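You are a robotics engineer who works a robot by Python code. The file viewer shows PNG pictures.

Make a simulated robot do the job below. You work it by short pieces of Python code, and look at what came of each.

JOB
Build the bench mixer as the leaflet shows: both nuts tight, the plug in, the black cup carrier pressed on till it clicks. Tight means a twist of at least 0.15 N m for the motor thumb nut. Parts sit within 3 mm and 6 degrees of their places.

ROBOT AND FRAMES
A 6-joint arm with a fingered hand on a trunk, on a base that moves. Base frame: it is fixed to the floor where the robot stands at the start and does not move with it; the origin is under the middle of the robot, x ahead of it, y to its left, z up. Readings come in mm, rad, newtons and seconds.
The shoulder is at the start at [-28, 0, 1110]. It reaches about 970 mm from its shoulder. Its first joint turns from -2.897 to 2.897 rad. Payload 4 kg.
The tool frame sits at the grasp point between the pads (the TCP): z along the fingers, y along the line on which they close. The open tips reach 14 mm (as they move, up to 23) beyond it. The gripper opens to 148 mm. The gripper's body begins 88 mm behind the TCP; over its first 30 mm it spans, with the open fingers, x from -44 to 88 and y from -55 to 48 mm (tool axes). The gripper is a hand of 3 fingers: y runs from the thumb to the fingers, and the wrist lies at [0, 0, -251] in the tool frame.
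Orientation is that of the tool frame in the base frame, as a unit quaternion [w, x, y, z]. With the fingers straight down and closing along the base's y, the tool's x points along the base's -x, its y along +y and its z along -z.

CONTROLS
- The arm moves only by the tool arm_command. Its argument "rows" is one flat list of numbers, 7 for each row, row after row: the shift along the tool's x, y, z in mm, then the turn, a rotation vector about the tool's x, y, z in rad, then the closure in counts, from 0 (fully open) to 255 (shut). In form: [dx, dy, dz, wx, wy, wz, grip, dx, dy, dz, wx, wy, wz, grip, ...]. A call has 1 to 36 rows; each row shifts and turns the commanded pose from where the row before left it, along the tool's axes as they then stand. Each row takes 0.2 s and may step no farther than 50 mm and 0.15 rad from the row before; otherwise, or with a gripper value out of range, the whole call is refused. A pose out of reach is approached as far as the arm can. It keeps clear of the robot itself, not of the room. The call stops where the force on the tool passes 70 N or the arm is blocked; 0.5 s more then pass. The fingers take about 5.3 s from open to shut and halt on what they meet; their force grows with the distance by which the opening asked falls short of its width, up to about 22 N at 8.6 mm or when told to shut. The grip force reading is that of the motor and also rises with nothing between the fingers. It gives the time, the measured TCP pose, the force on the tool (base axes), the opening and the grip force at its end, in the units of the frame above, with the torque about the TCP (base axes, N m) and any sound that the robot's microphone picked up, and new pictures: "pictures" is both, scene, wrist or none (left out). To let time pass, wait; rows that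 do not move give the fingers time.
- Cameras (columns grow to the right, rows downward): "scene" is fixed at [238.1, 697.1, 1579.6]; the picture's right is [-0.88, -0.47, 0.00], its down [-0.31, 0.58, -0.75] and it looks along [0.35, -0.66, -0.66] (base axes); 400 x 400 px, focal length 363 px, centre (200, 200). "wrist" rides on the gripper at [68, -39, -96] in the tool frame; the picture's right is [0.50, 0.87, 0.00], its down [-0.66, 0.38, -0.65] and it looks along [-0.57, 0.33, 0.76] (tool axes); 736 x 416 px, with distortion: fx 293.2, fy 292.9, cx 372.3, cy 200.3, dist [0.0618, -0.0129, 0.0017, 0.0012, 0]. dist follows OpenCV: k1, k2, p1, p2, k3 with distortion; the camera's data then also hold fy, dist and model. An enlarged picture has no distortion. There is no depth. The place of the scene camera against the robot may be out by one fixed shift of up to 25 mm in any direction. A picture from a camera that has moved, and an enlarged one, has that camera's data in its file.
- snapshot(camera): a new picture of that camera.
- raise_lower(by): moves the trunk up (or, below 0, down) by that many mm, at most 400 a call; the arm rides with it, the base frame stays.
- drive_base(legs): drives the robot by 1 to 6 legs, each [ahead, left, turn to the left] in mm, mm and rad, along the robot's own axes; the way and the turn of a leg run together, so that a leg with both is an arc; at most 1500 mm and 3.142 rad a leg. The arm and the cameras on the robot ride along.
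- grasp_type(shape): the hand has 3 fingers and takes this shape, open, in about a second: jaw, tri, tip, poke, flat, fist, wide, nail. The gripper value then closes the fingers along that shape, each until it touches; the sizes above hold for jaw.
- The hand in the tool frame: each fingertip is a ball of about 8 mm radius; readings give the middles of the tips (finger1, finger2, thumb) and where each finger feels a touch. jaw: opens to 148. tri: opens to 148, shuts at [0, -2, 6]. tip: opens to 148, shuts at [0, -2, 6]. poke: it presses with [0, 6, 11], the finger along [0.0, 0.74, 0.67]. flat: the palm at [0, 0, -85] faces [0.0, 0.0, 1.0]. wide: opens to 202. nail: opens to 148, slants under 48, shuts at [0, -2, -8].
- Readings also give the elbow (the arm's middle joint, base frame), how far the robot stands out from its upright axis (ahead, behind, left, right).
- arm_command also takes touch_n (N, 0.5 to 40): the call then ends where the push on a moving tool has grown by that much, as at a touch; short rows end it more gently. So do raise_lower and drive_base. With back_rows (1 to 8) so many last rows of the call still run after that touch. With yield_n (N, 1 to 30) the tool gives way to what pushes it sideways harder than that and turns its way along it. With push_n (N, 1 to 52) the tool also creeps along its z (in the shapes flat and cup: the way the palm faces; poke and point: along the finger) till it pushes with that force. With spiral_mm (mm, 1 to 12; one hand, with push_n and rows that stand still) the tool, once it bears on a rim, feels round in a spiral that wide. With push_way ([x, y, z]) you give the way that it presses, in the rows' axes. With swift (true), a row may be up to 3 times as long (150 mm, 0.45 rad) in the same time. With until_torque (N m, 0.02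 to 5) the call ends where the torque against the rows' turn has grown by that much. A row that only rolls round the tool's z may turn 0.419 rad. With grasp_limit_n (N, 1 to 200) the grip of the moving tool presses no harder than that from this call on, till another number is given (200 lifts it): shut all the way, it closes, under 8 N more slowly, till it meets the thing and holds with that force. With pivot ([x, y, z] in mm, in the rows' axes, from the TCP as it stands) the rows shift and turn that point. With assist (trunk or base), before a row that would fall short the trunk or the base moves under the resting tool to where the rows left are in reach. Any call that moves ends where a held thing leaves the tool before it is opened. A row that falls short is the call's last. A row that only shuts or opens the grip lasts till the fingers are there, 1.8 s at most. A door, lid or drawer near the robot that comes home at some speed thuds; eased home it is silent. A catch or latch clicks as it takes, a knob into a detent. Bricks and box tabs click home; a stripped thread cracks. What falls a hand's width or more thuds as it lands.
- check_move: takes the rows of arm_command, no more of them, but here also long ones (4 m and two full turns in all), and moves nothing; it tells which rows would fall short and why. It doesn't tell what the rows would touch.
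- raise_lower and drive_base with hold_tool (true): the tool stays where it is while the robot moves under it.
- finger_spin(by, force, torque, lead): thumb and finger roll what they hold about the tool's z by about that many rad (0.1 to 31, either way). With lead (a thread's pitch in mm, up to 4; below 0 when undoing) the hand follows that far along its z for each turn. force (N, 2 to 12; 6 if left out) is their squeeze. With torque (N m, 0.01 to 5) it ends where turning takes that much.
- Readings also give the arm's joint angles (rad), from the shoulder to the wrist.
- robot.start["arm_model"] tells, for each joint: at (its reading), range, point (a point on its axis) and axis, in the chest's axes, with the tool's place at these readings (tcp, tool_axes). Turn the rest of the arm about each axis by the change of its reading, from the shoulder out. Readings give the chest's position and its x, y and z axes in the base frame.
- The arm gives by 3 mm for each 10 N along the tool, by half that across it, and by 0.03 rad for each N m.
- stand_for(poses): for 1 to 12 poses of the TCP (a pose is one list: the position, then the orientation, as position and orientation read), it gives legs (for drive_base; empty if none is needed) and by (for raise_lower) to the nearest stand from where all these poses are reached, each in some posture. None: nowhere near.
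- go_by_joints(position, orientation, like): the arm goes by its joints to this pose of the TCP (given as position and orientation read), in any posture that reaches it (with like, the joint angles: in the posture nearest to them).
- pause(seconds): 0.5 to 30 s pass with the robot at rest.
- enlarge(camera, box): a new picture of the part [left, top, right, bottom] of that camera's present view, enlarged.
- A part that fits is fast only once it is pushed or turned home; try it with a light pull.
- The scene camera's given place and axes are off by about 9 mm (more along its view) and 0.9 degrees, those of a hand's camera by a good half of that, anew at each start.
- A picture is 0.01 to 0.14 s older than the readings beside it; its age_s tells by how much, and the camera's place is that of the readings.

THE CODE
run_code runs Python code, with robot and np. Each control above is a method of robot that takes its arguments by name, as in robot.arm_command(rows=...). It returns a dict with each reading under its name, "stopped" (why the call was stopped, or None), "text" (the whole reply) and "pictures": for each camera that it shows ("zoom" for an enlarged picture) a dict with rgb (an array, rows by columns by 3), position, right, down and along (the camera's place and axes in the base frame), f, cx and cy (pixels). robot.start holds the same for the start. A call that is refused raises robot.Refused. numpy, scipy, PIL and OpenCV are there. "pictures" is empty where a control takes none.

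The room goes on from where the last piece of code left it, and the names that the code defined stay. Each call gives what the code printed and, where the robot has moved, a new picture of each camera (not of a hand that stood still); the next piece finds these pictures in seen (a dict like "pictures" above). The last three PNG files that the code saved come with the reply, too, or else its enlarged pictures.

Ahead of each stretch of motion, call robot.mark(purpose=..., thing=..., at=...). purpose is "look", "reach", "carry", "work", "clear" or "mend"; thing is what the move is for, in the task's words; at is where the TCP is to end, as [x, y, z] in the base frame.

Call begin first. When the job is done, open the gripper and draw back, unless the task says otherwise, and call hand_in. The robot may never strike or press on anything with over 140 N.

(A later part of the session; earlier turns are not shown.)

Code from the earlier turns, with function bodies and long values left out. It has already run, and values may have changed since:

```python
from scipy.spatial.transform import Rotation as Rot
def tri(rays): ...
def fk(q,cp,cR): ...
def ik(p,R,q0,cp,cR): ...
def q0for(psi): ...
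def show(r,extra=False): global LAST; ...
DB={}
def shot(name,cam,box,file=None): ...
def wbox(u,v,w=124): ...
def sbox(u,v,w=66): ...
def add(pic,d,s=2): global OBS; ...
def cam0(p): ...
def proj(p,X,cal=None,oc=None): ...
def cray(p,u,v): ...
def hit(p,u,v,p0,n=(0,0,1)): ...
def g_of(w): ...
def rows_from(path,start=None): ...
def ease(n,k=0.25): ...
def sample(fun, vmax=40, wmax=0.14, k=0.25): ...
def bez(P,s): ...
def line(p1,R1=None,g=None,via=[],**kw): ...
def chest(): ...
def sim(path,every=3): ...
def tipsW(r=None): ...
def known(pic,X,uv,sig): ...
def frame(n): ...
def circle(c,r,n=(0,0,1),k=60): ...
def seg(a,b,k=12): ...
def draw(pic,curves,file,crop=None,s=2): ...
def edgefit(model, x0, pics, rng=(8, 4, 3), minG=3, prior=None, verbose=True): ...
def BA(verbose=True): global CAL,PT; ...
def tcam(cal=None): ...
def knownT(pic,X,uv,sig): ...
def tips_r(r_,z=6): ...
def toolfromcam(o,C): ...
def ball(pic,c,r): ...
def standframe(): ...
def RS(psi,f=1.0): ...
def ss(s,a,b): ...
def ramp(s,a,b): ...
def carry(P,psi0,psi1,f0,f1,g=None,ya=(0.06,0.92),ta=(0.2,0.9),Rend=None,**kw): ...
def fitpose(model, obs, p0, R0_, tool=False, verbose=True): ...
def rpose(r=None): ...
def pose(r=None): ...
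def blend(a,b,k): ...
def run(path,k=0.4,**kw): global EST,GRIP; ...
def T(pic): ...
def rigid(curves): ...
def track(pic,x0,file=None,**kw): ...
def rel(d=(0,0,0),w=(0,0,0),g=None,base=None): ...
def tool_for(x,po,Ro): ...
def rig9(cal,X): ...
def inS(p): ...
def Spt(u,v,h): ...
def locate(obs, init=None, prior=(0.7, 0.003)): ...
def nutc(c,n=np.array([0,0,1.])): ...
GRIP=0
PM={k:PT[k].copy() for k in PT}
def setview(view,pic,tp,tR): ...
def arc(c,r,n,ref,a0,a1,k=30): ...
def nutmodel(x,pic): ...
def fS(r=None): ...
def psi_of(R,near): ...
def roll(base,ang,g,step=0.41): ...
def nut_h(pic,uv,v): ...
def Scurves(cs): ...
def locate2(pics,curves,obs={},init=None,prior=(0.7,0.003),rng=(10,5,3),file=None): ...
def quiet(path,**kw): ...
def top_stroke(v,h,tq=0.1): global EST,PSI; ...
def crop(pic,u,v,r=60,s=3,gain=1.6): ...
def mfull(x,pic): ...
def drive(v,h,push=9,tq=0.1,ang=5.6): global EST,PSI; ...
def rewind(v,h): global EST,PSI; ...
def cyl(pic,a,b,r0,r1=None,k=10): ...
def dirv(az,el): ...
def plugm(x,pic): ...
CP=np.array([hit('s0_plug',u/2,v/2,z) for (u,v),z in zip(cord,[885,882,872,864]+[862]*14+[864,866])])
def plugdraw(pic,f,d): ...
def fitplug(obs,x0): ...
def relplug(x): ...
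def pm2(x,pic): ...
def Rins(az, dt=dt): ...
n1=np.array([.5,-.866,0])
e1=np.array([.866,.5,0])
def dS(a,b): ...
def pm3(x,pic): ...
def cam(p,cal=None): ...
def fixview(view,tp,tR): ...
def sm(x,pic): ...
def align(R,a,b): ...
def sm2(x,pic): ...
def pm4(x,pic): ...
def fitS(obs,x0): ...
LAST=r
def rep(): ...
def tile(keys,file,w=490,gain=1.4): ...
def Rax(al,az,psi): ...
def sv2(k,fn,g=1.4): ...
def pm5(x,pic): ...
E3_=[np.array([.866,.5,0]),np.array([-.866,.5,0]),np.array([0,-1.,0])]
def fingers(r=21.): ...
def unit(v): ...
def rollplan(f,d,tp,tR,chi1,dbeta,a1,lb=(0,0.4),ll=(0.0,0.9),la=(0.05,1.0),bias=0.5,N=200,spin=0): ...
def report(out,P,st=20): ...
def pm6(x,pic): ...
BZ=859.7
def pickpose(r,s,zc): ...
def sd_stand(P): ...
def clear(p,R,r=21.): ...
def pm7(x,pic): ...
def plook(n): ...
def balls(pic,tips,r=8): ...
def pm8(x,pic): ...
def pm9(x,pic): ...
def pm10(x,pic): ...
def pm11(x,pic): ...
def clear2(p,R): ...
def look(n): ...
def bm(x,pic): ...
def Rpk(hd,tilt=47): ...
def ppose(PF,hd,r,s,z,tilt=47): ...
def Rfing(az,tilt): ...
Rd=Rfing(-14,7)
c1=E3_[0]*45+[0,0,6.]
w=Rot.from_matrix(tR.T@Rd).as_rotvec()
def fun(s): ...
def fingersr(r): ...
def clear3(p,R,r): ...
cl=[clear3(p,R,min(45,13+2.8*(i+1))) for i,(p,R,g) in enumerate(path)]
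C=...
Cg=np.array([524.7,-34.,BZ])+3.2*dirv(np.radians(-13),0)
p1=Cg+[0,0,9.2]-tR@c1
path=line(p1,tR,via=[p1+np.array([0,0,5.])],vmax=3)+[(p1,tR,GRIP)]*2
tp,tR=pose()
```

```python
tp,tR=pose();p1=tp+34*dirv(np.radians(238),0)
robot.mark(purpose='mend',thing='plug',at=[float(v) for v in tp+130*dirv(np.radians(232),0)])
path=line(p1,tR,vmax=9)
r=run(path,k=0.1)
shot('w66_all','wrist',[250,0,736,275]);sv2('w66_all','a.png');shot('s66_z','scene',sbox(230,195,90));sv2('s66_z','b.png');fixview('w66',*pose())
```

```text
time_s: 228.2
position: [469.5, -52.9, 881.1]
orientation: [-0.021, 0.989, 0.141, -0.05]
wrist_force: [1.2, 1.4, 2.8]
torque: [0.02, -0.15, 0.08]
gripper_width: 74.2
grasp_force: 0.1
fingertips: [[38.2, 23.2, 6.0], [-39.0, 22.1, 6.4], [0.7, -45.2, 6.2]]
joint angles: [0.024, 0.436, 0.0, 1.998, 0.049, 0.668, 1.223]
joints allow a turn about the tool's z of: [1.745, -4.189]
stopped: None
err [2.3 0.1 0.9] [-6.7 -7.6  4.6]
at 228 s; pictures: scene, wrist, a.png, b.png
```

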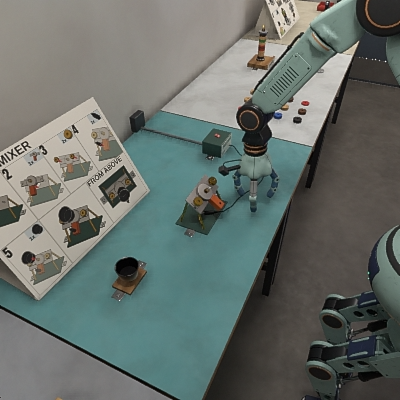

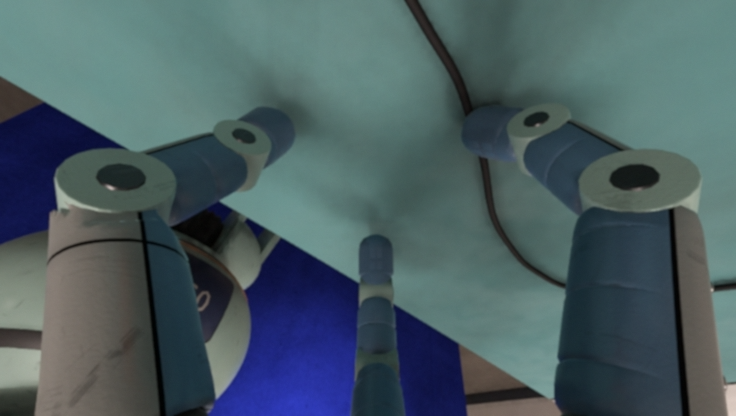

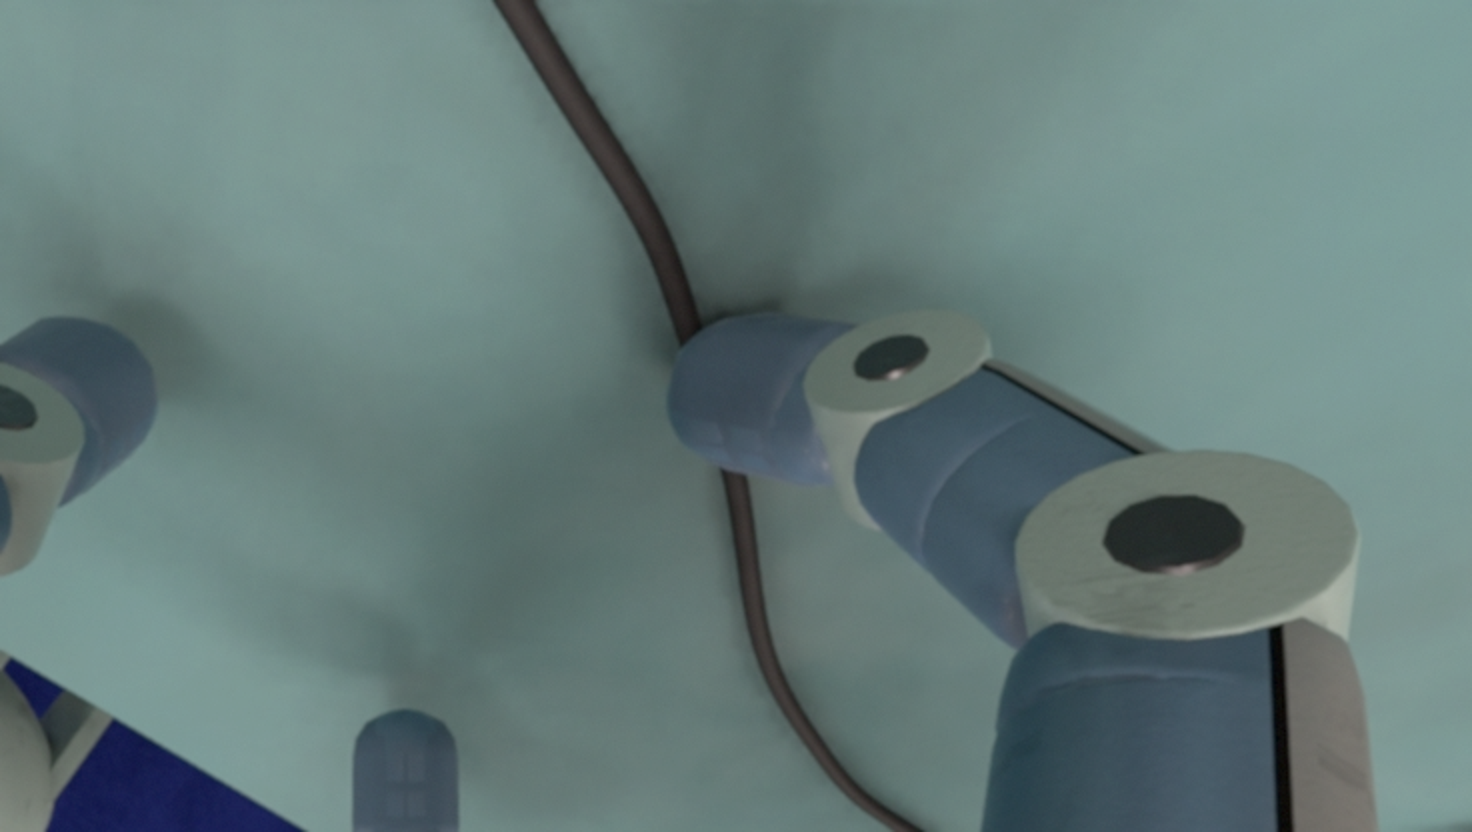

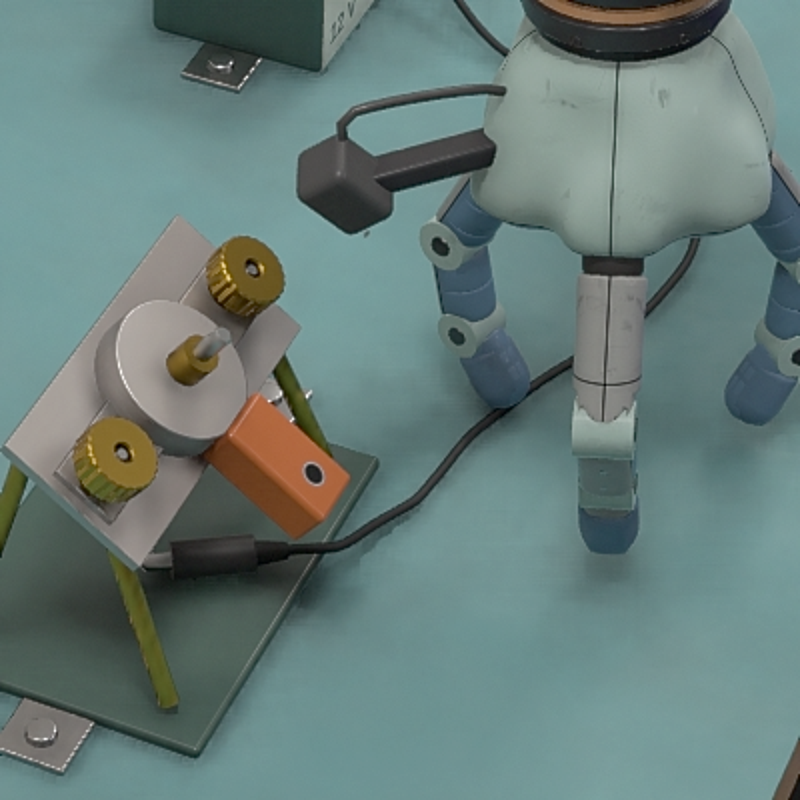

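```python
PT_=4.0
def pmS(x,pic):
    f=np.r_[x[:2],BZ+6+PT_];d=dirv(x[2],0);ref=cam(DB[pic])[0]-f
    return [c for c in cyl(pic,f-1*d,f-24*d,5.95,k=20) if proj(pic,c[0])[1]<proj(pic,f-d)[1]]+[arc(f,5.95,d,ref,-80,80,20)]+cyl(pic,f-30*d,f-35.5*d,3.4,2.7,k=8)
shot('s66_p','scene',sbox(215,209,36));sv2('s66_p','a.png',1.6)
print([hit('s66_z',u/2,v/2,BZ+10).round(1) for u,v in[(173,559),(255,553),(288,551),(335,547)]],[hit('s66_z',u/2,v/2,BZ+2).round(1) for u,v in[(415,502),(468,436),(565,365),(690,260)]])
print(pose()[0]+pose()[1]@c1)
```

```text
[array([570.5,  58.4, 869.7]), array([549.2,  44.6, 869.7]), array([540.6,  39.2, 869.7]), array([528.4,  31. , 869.7])] [array([517.6,  -6.5, 861.7]), array([514.9, -42.7, 861.7]), array([500. , -89.4, 861.7]), array([ 482.2, -159.9,  861.7])]
[510.166 -63.574 869.12 ]
at 228 s; pictures: a.png
```

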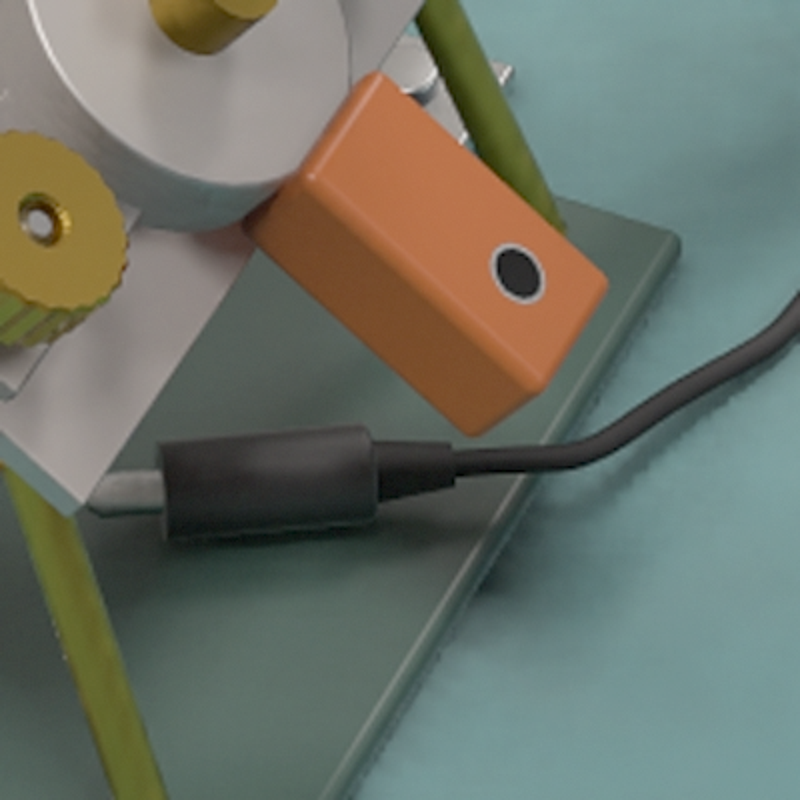

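```python
tp,tR=pose();p1=tp+np.array([-46,3,0.])
path=line(p1,tR,via=[tp+np.array([-14,-4,0.])],vmax=9)
r=run(path,k=0.1)
def dlook(n):
    shot(f'w{n}_all','wrist',[250,0,736,275]);sv2(f'w{n}_all','a.png');shot(f's{n}_z','scene',sbox(245,190,120));sv2(f's{n}_z','b.png');fixview(f'w{n}',*pose());shot(f's{n}_p','scene',sbox(223,207,36));sv2(f's{n}_p','c.png',1.6)
dlook(67)
```

```text
time_s: 230.0
position: [422.6, -52.1, 881.4]
orientation: [-0.021, 0.989, 0.14, -0.049]
wrist_force: [1.5, 0.6, 2.1]
torque: [-0.06, -0.14, 0.02]
gripper_width: 73.6
grasp_force: 0.1
fingertips: [[39.3, 22.4, 5.4], [-39.0, 22.1, 6.4], [0.7, -45.2, 6.2]]
joint angles: [0.019, 0.36, 0.0, 2.155, 0.052, 0.583, 1.225]
joints allow a turn about the tool's z of: [1.745, -4.189]
stopped: None
err [ 1.1 -2.1  1.1] [-5.9 -8.8  2.1]
at 230 s; pictures: scene, wrist, a.png, b.png, c.png
```

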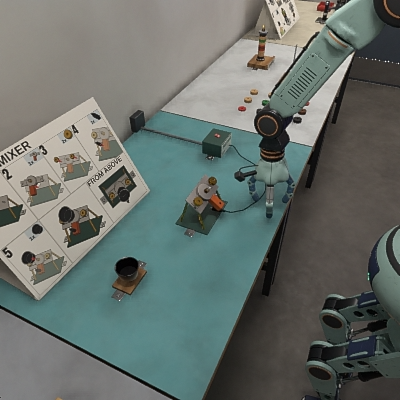

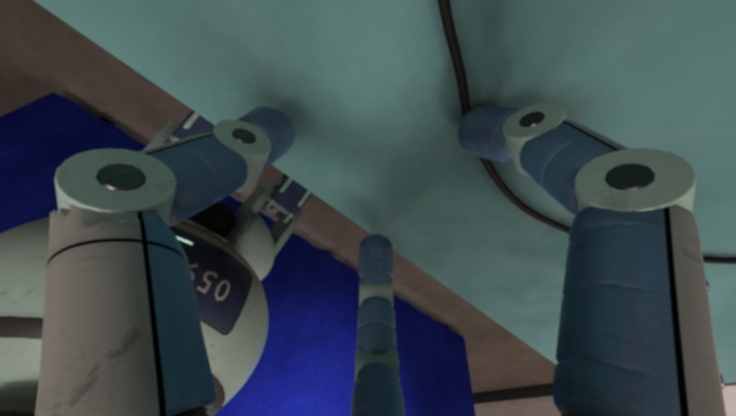

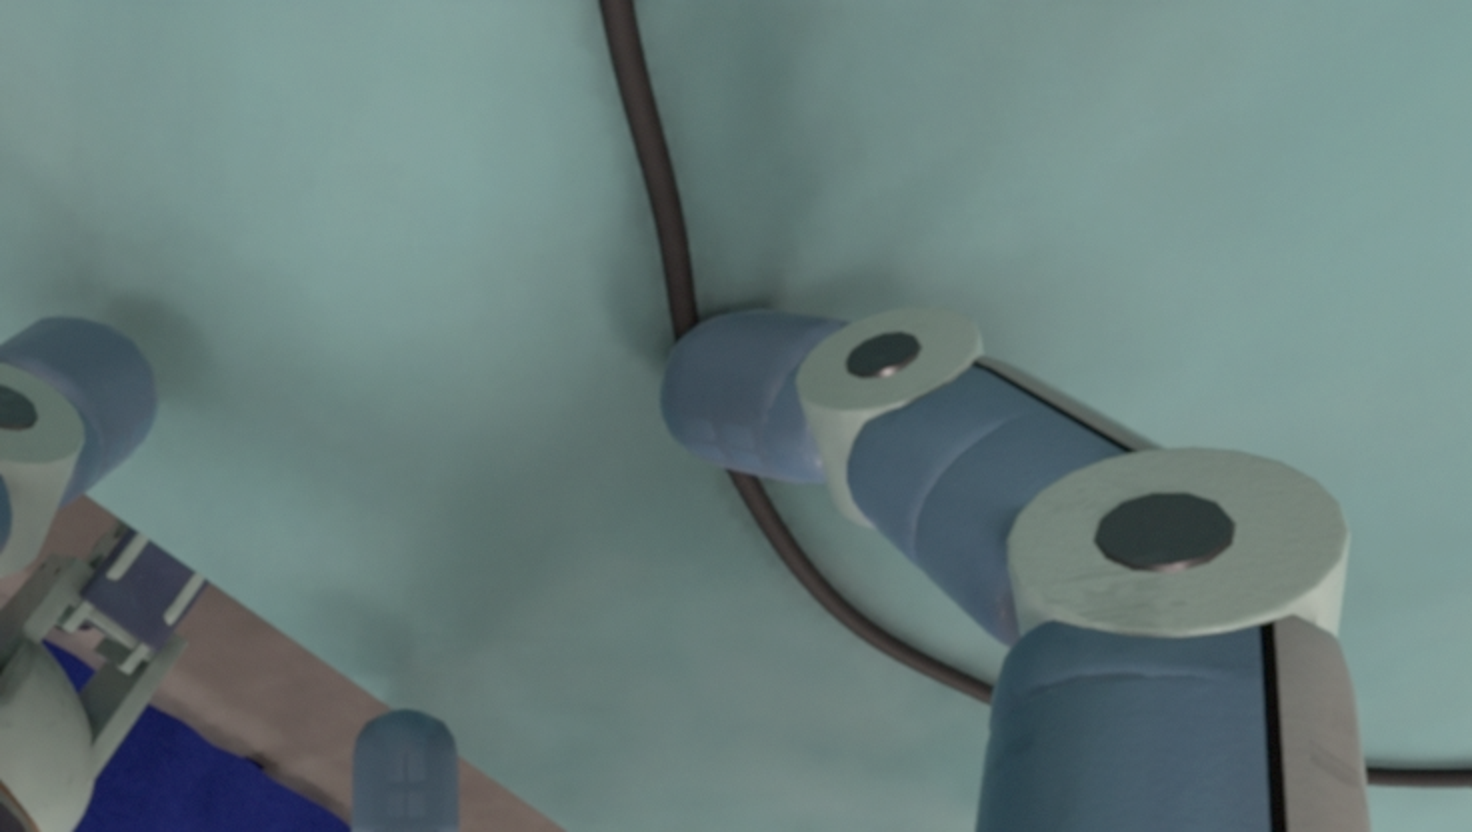

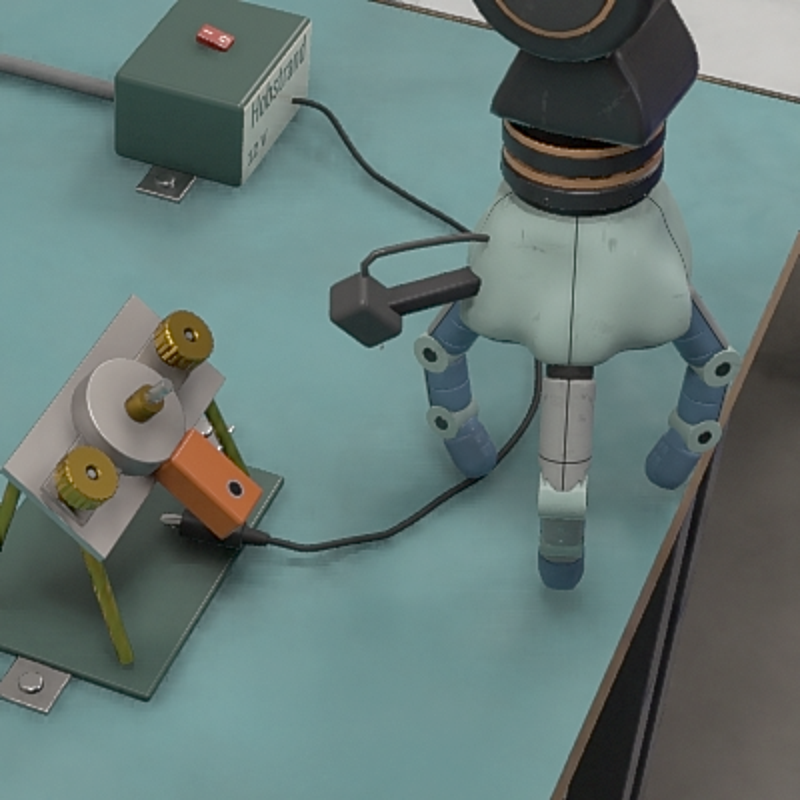

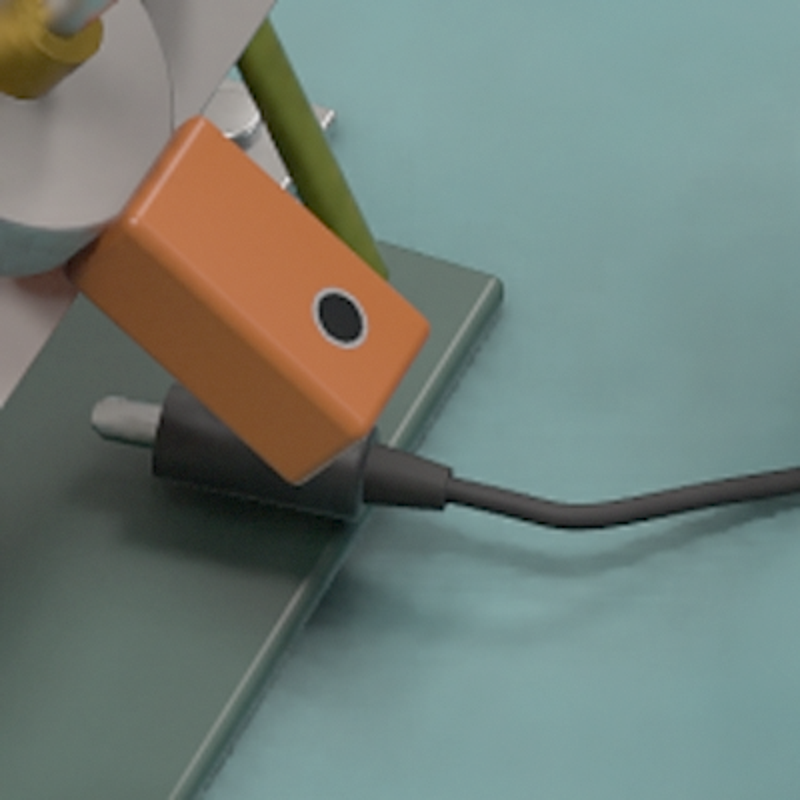

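```python
def pmS(x,pic):
    f=np.r_[x[:2],BZ+6+PT_];d=dirv(x[2],0);ref=cam(DB[pic])[0]-f
    return [arc(f,5.95,d,ref,-75,75,20)]+cyl(pic,f-29*d,f-35.5*d,3.55,2.7,k=10)+cyl(pic,f+3*d,f+7*d,2.7,k=8)+[arc(f-36*d,2.6,d,ref,-60,60,6)]
def edge_x(y): return np.interp(y,[PM['baseR'][1],PM['baseL'][1]],[PM['baseR'][0]-0.6,PM['baseL'][0]-0.6])
def sfit(pic,F,S):
    a=hit(pic,F[0]/2,F[1]/2,BZ+6+PT_);b=hit(pic,S[0]/2,S[1]/2,BZ+6+PT_);print(a,b,np.linalg.norm(a-b))
    x=edgefit(pmS,np.r_[a[:2],np.arctan2(*(a-b)[1::-1])],[pic],rng=(3,2))
    f=np.r_[x[:2],BZ+6+PT_];d=dirv(x[2],0);print('heading',np.degrees(x[2]),'s at edge',(f[0]-edge_x(f[1]-3))/d[0],'rear',f-26*d)
    draw(pic,plugdraw(pic,f,d)+[(np.array([[edge_x(y),y,BZ+PT_] for y in(-18,121)]),(255,0,0)),(np.array([[edge_x(y),y,BZ] for y in(-18,121)]),(255,0,255))],'a.png');return x
x67=sfit('s67_p',(170,430),(448,488))
print(pose()[0]+pose()[1]@c1)
```

```text
[558.409  32.131 869.7  ] [523.333  25.848 869.7  ] 35.63491300056073
fit [558.896  32.463   0.179] n 61 med 0.3 inl 0.95
heading 10.257546647996602 s at edge 26.185126258255874 rear [533.312  27.833 869.7  ]
[464.292 -60.783 869.273]
at 230 s; pictures: a.png
```

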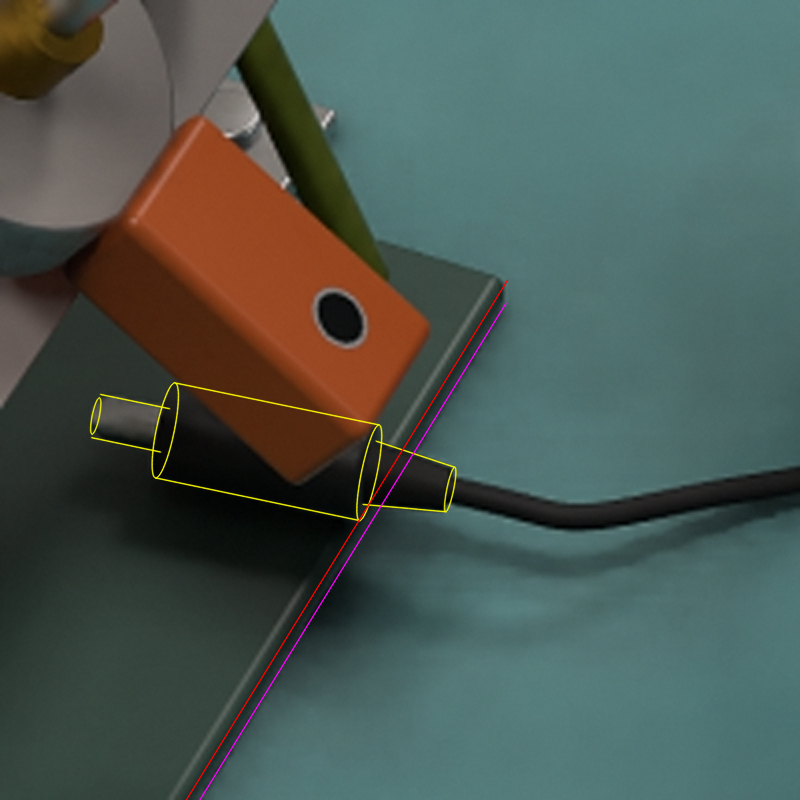

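```python
tp,tR=pose();p1=tp+np.array([-19,-2.5,0.])
path=line(p1,tR,vmax=6)
r=run(path,k=0.1);dlook(68)
```

```text
time_s: 231.3
position: [405.2, -53.8, 881.2]
orientation: [-0.022, 0.989, 0.139, -0.05]
wrist_force: [1.7, 0.3, 1.0]
torque: [-0.02, -0.1, 0.06]
gripper_width: 73.7
grasp_force: 0.1
fingertips: [[39.3, 22.4, 5.4], [-39.0, 22.1, 6.4], [0.7, -45.2, 6.2]]
joint angles: [0.028, 0.332, 0.0, 2.218, 0.058, 0.553, 1.211]
joints allow a turn about the tool's z of: [1.745, -4.189]
stopped: None
err [ 2.6 -1.1  0.8] [-3.7 -5.6 -0.1]
at 232 s; pictures: scene, wrist, a.png, b.png, c.png
```

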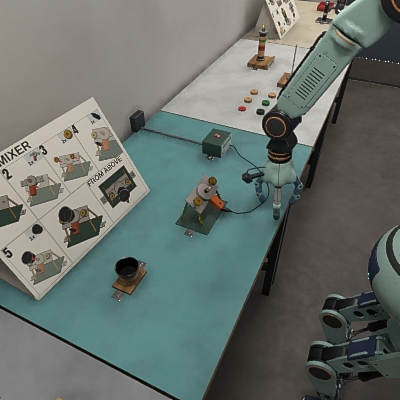

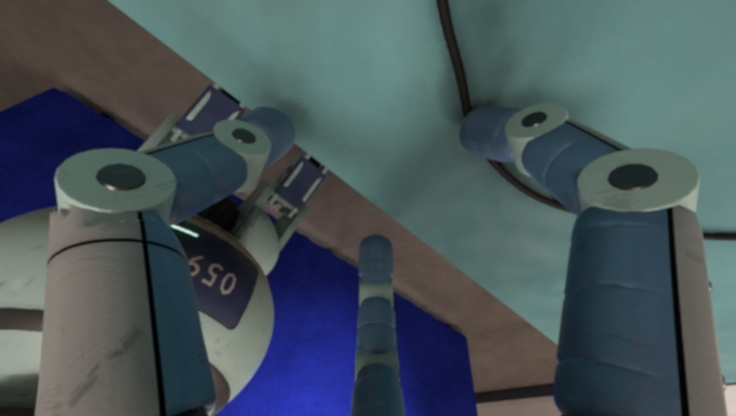

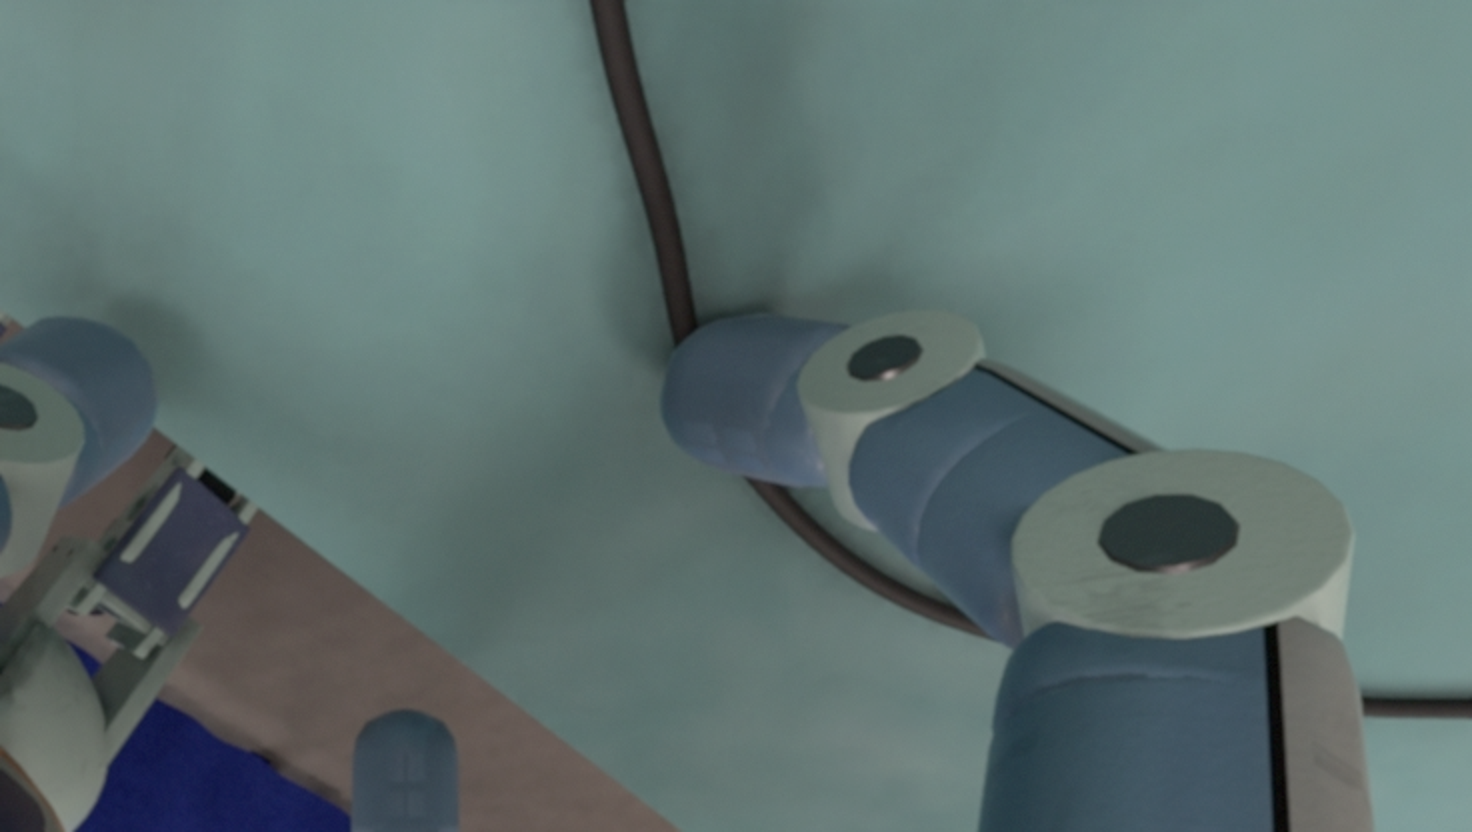

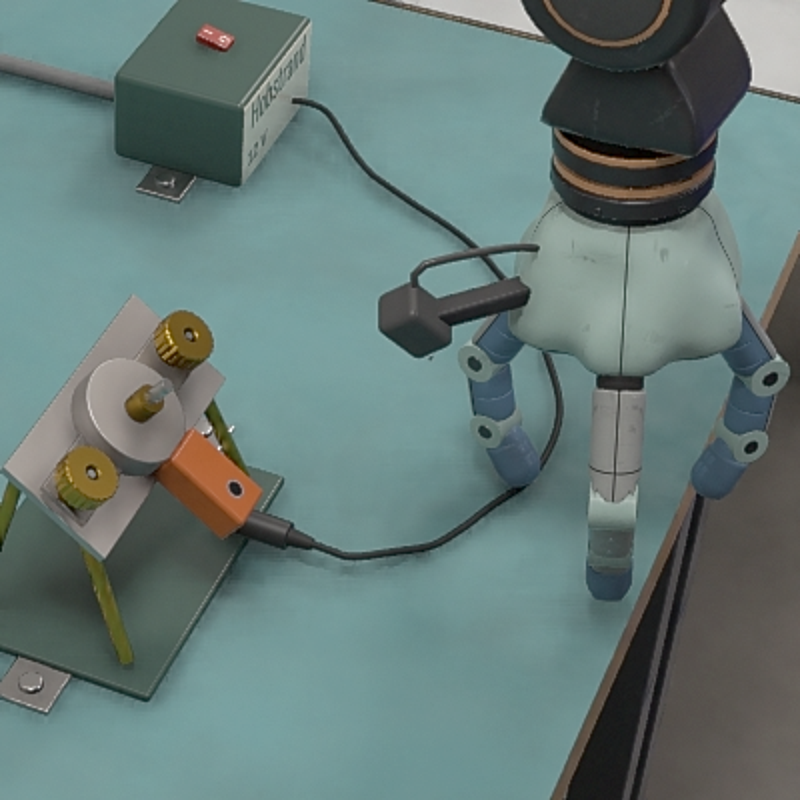

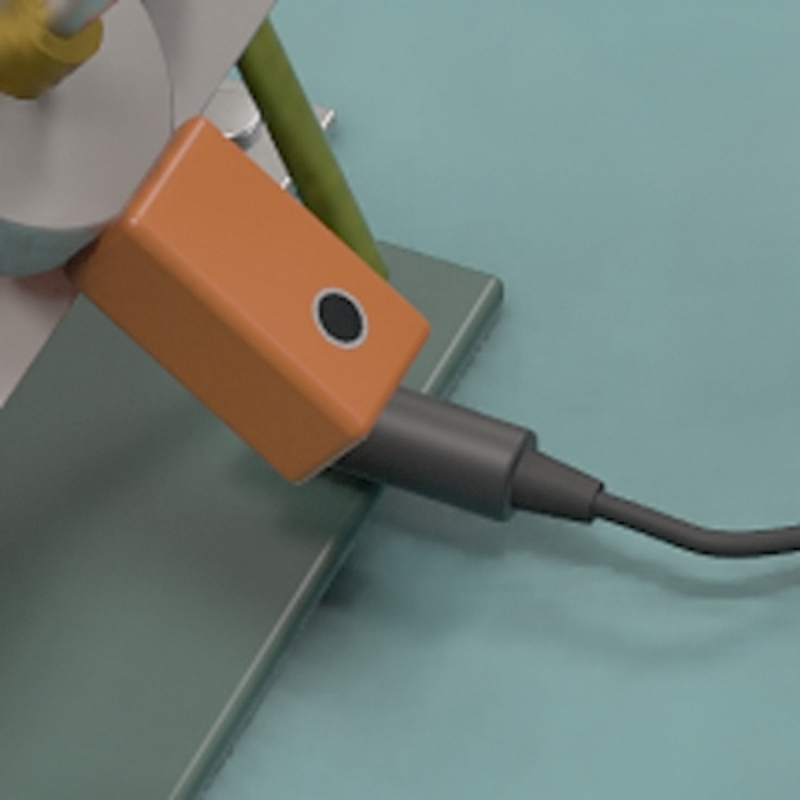

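```python
shot('s68_q','scene',sbox(228,210,24));sv2('s68_q','b.png',1.5)
def pmR(x,pic):
    # x: crossing y, s at edge, heading, pitch
    d=dirv(x[2],x[3]);f=np.array([edge_x(x[0]),x[0],BZ+PT_+6])+x[1]*d;ref=cam(DB[pic])[0]-f
    return cyl(pic,f-12*d,f-24*d,5.95,k=16)+cyl(pic,f-29*d,f-35.5*d,3.55,2.7,k=10)+[arc(f-36*d,2.6,d,ref,-60,60,8)]
for pit in(0,0.1,0.2):
    x=edgefit(pmR,[22,10,0.03,pit],['s68_q'],rng=(12,6,3,2),prior=lambda x:(x[3]-pit)*3000)
    d=dirv(x[2],x[3]);f=np.array([edge_x(x[0]),x[0],BZ+PT_+6])+x[1]*d;print(np.degrees(x[2:]),f,f-26*d)
    if pit==0: draw('s68_q',plugdraw('s68_q',f,d),'a.png');x68=x
```

```text
fit [20.467  7.762  0.018 -0.   ] n 57 med 0.43 inl 0.82
[ 1.041 -0.   ] [541.187  20.608 869.7  ] [515.191  20.135 869.7  ]
fit [20.467  8.609  0.113  0.1  ] n 56 med 0.48 inl 0.75
[6.496 5.729] [541.937  21.436 870.559] [516.233  18.51  867.964]
fit [17.199  7.037 -0.217  0.2  ] n 31 med 0.65 inl 0.71
[-12.406  11.459] [540.27   15.717 871.098] [515.383  21.191 865.933]
at 232 s; pictures: b.png, a.png
```

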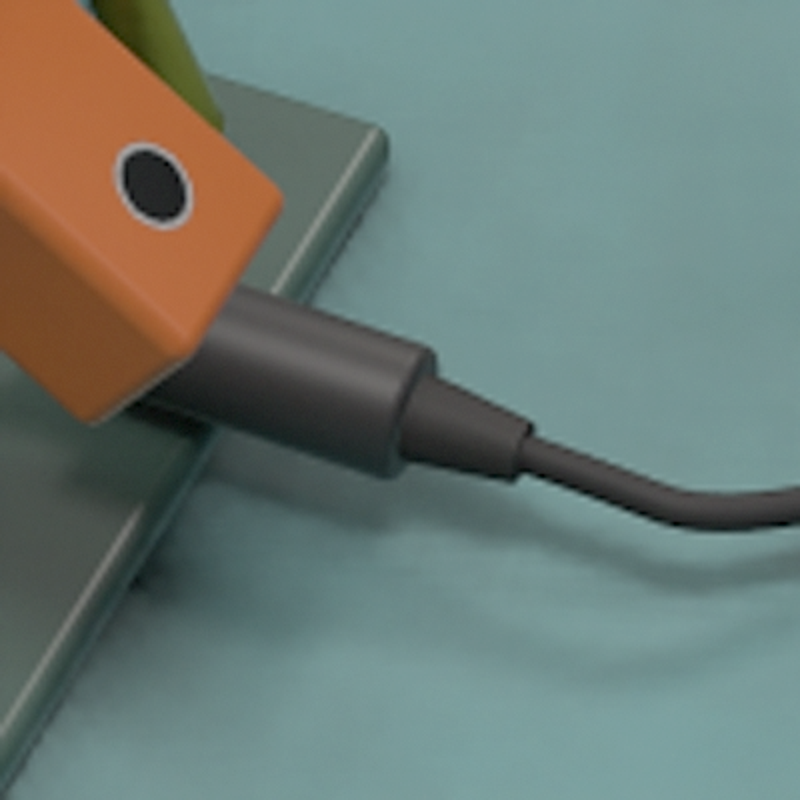

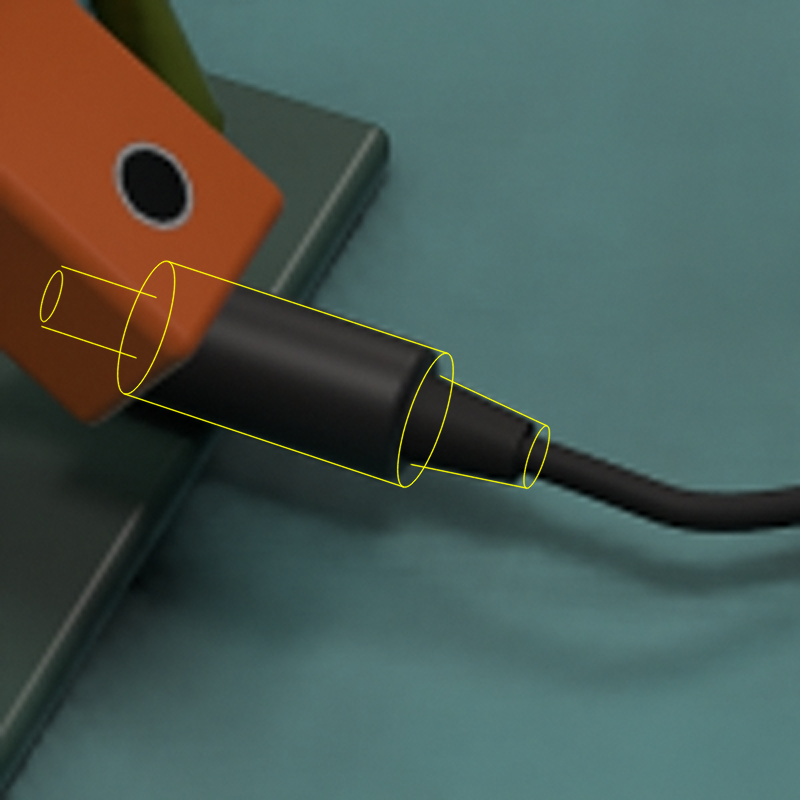

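```python
tp,tR=pose();p1=tp+np.array([14,10,34.])
robot.mark(purpose='clear',thing='plug',at=[float(v) for v in p1])
w=np.zeros(3)
def fun(s): return bez([tp,tp+np.array([2,0,14.]),p1],s),tR,(GRIP if s<0.45 else g_of(40))
path=sample(fun,vmax=10);r=quiet(path)
shot('s69_q','scene',sbox(228,210,24));sv2('s69_q','a.png',1.5)
pk,Rk=ppose([542.3,20.6],1,16,20,BZ+9.5,50)
robot.mark(purpose='reach',thing='plug',at=[float(v) for v in pk])
r=robot.drive_base(legs=[[0.,210.,0.]],hold_tool=True);show(r,True);EST=rpose()
shot('s70_q','scene',sbox(228,210,24));sv2('s70_q','b.png',1.5);shot('s70_z','scene',sbox(245,190,120));sv2('s70_z','c.png')
```

```text
t 233.0 S [143.5 -92.9  77.9] J7 1.248 w 39.7 gf 0.0 [ 0.9 -0.1  0.4] [0.018 0.021 0.025] []
time_s: 237.6
position: [419.1, -46.0, 914.9]
orientation: [-0.022, 0.989, 0.139, -0.051]
wrist_force: [0.8, 0.3, -0.3]
torque: [0.0, 0.03, 0.0]
gripper_width: 40.1
grasp_force: 0.1
shape: tip
fingertips: [[23.5, 14.0, 5.7], [-23.8, 14.3, 5.9], [-0.3, -27.4, 5.5]]
joint angles: [0.494, 0.386, 0.0, 1.983, 0.065, 0.754, 0.747]
elbow: [241.9, 77.3, 1417.5]
trunk travel left (down, up): [-261.0, 56.0]
robot x, y, heading: [68.2, 155.8, -0.004]
stands out: [441.0, 287.0, 349.0, 267.0]
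chest position: [11.2, 158.6, 1114.3]
chest axes: [[0.9894, -0.0015, -0.1454], [0.0015, 1.0, -0.0003], [0.1454, 0.0, 0.9894]]
stopped: None
at 238 s; pictures: scene, wrist, a.png, b.png, c.png
```

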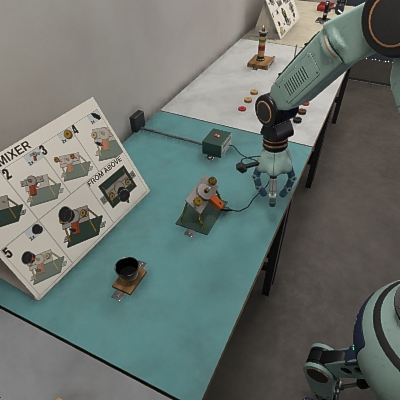

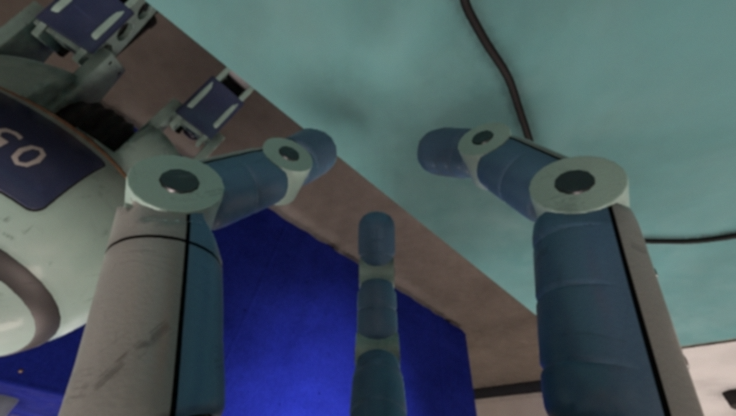

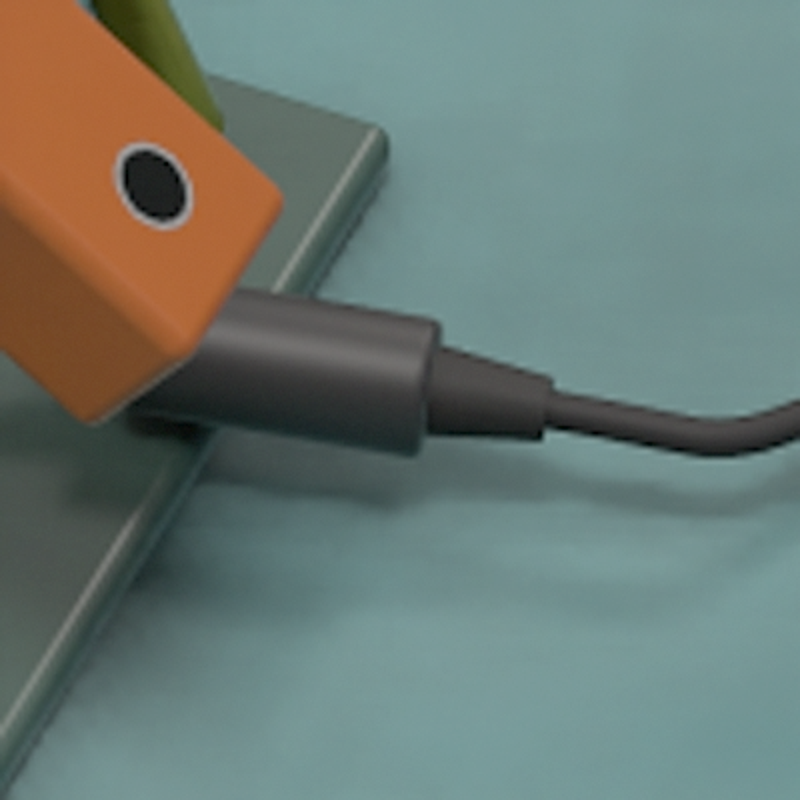

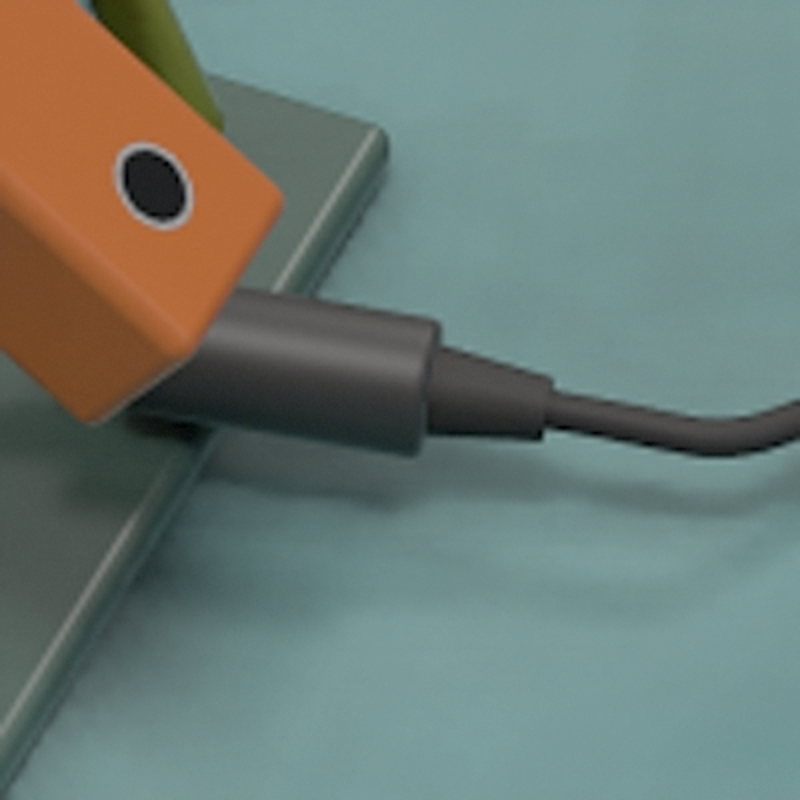

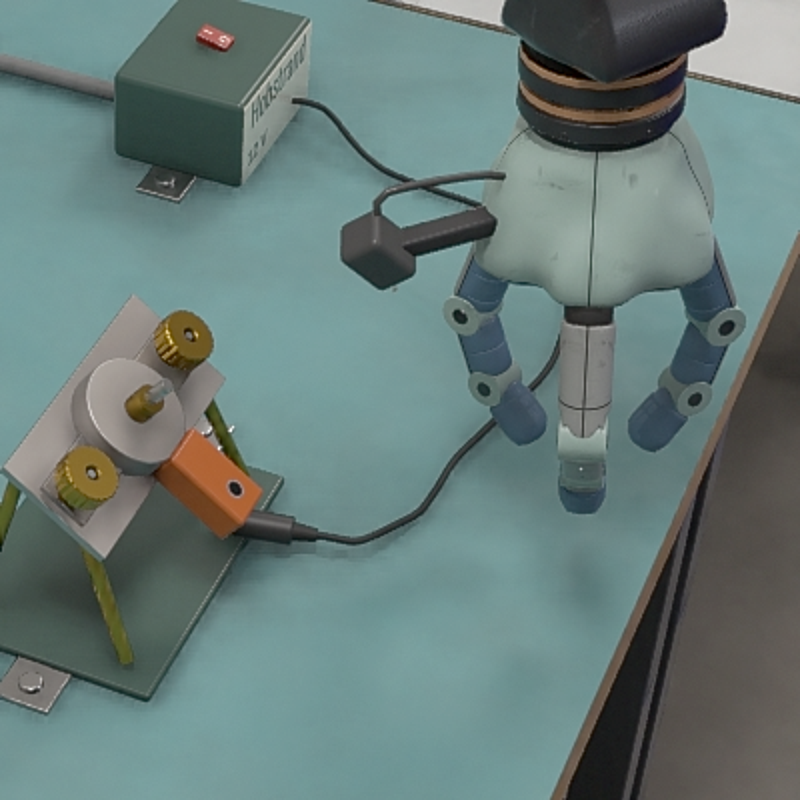

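```python
S_=hit('s70_q',547/2,409/2,BZ+10);R_=hit('s70_q',429/2,389/2,BZ+10)
x=edgefit(pmR,[20.5,8.5,0.26,0],['s70_q'],rng=(6,3,2),prior=lambda x:x[3]*3000)
hd=np.degrees(x[2]);PD=dirv(x[2],0);PF=np.array([edge_x(x[0]),x[0],BZ+10])+x[1]*PD;print(hd,PF,S_+36*PD,R_+26*PD)
pk,Rk=ppose(PF,hd,16,20.5,BZ+9.5,49)
tp,tR=pose();pre=pk+np.array([0,0,13.])-2*PD
w=Rot.from_matrix(tR.T@Rk).as_rotvec()
def fun(s): return bez([tp,tp+np.array([35,25,8.]),pre+np.array([-16,-4,26.]),pre],s),tR@Rot.from_rotvec(w*ss(s,0.0,0.9)).as_matrix(),g_of(23)
path=sample(fun,vmax=16,wmax=0.1);print(len(path));sim(path,2)
cl=[clear3(p,R,21) for p,R,g in path]+[clear3(pk+[0,0,1.5],Rk,20)];print(cl)
print(robot.check_move(rows=rows_from(path))['text'])
```

```text
fit [20.492  7.837  0.229 -0.   ] n 60 med 0.53 inl 0.92
13.126536088419877 [541.058  22.272 869.7  ] [541.331  22.318 869.7  ] [541.619  22.387 869.7  ]
15
0 [423. -43. 916.] [0.49 0.39 0.   1.97 0.07 0.76 0.75] 0.0 0.59 0.01
2 [439. -32. 918.] [0.47 0.36 0.   2.01 0.14 0.66 0.67] 0.0 0.55 0.07
4 [456. -21. 918.] [0.48 0.31 0.   2.12 0.38 0.48 0.36] 0.0 0.45 0.18
6 [469. -12. 917.] [ 0.5   0.29  0.    2.21  0.91  0.35 -0.25] 0.0 0.35 0.36
8 [482.  -3. 915.] [ 0.53  0.31  0.    2.3   1.62  0.39 -1.06] 0.0 0.27 0.39
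10 [495.   5. 911.] [ 0.56  0.37  0.    2.35  2.01  0.58 -1.57] 0.0 0.21 0.21
12 [512.  14. 902.] [ 0.57  0.47  0.    2.36  2.17  0.79 -1.83] 0.0 0.2 0.1
14 [520.  17. 892.] [ 0.55  0.5   0.    2.34  2.21  0.8  -1.85] 0.0 0.22 0.01
[([92.8, 140.8, 108.6], 95), ([85.6, 132.2, 101.1], 91), ([75.8, 120.3, 91.5], 90), ([68.3, 109.2, 82.1], 92), ([62.7, 99.6, 73.6], 96), ([57.4, 90.9, 65.6], 100), ([52.0, 82.7, 58.0], 104), ([45.1, 74.9, 50.7], 108), ([38.5, 67.3, 43.5], 111), ([32.2, 60.0, 36.4], 113), ([26.2, 53.0, 29.4], 115), ([20.0, 46.4, 22.8], 113), ([14.8, 40.4, 17.6], 104), ([12.5, 38.2, 15.6], 97), ([11.9, 38.3, 16.1], 92), ([11.2, 42.3, 24.2], 83)]
every row is in reach
fingertips at the last pose, as now bent (base frame): [[540.0, 23.0, 909.0], [519.0, -7.0, 878.0], [508.0, 40.0, 878.0]]
at 238 s; pictures: scene, wrist
```

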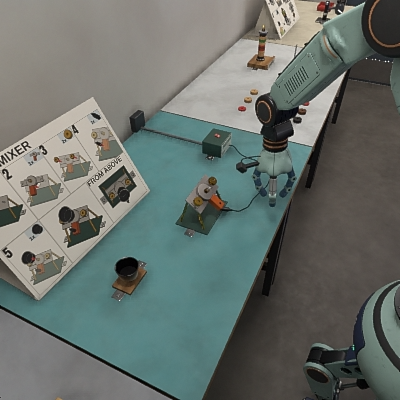

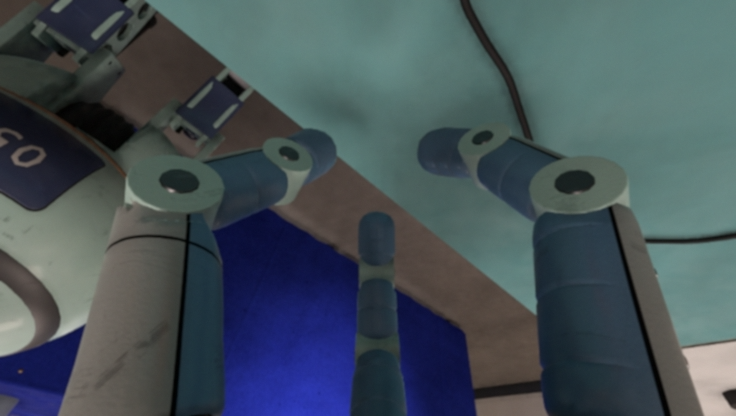

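```python
import inspect
print(pose()); print(LAST['text'][:1500])
print(len(path), path[0], path[-1])
print(pk,Rk,pre)
```

```text
(array([419.1, -46. , 914.9]), array([[ 0.956,  0.273, -0.107],
       [ 0.277, -0.96 ,  0.029],
       [-0.095, -0.058, -0.994]]))
time_s: 237.6
position: [419.1, -46.0, 914.9]
orientation: [-0.022, 0.989, 0.139, -0.051]
wrist_force: [0.8, 0.3, -0.3]
torque: [0.0, 0.03, 0.0]
gripper_width: 40.1
grasp_force: 0.1
shape: tip
fingertips: [[23.5, 14.0, 5.7], [-23.8, 14.3, 5.9], [-0.3, -27.4, 5.5]]
joint angles: [0.494, 0.386, 0.0, 1.983, 0.065, 0.754, 0.747]
elbow: [241.9, 77.3, 1417.5]
trunk travel left (down, up): [-261.0, 56.0]
robot x, y, heading: [68.2, 155.8, -0.004]
stands out: [441.0, 287.0, 349.0, 267.0]
chest position: [11.2, 158.6, 1114.3]
chest axes: [[0.9894, -0.0015, -0.1454], [0.0015, 1.0, -0.0003], [0.1454, 0.0, 0.9894]]
15 (array([422.66 , -43.461, 915.66 ]), array([[ 0.956,  0.274, -0.103],
       [ 0.279, -0.96 ,  0.029],
       [-0.091, -0.057, -0.994]]), 215.37162162162164) (array([519.847,  17.326, 892.174]), array([[ 0.44 ,  0.516,  0.735],
       [ 0.616, -0.769,  0.171],
       [ 0.654,  0.377, -0.656]]), 215.37162162162164)
[521.795  17.78  879.174] [[ 0.44   0.516  0.735]
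 [ 0.616 -0.769  0.171]
 [ 0.654  0.377 -0.656]] [519.847  17.326 892.174]
at 238 s; pictures: none, as the robot has not moved
```

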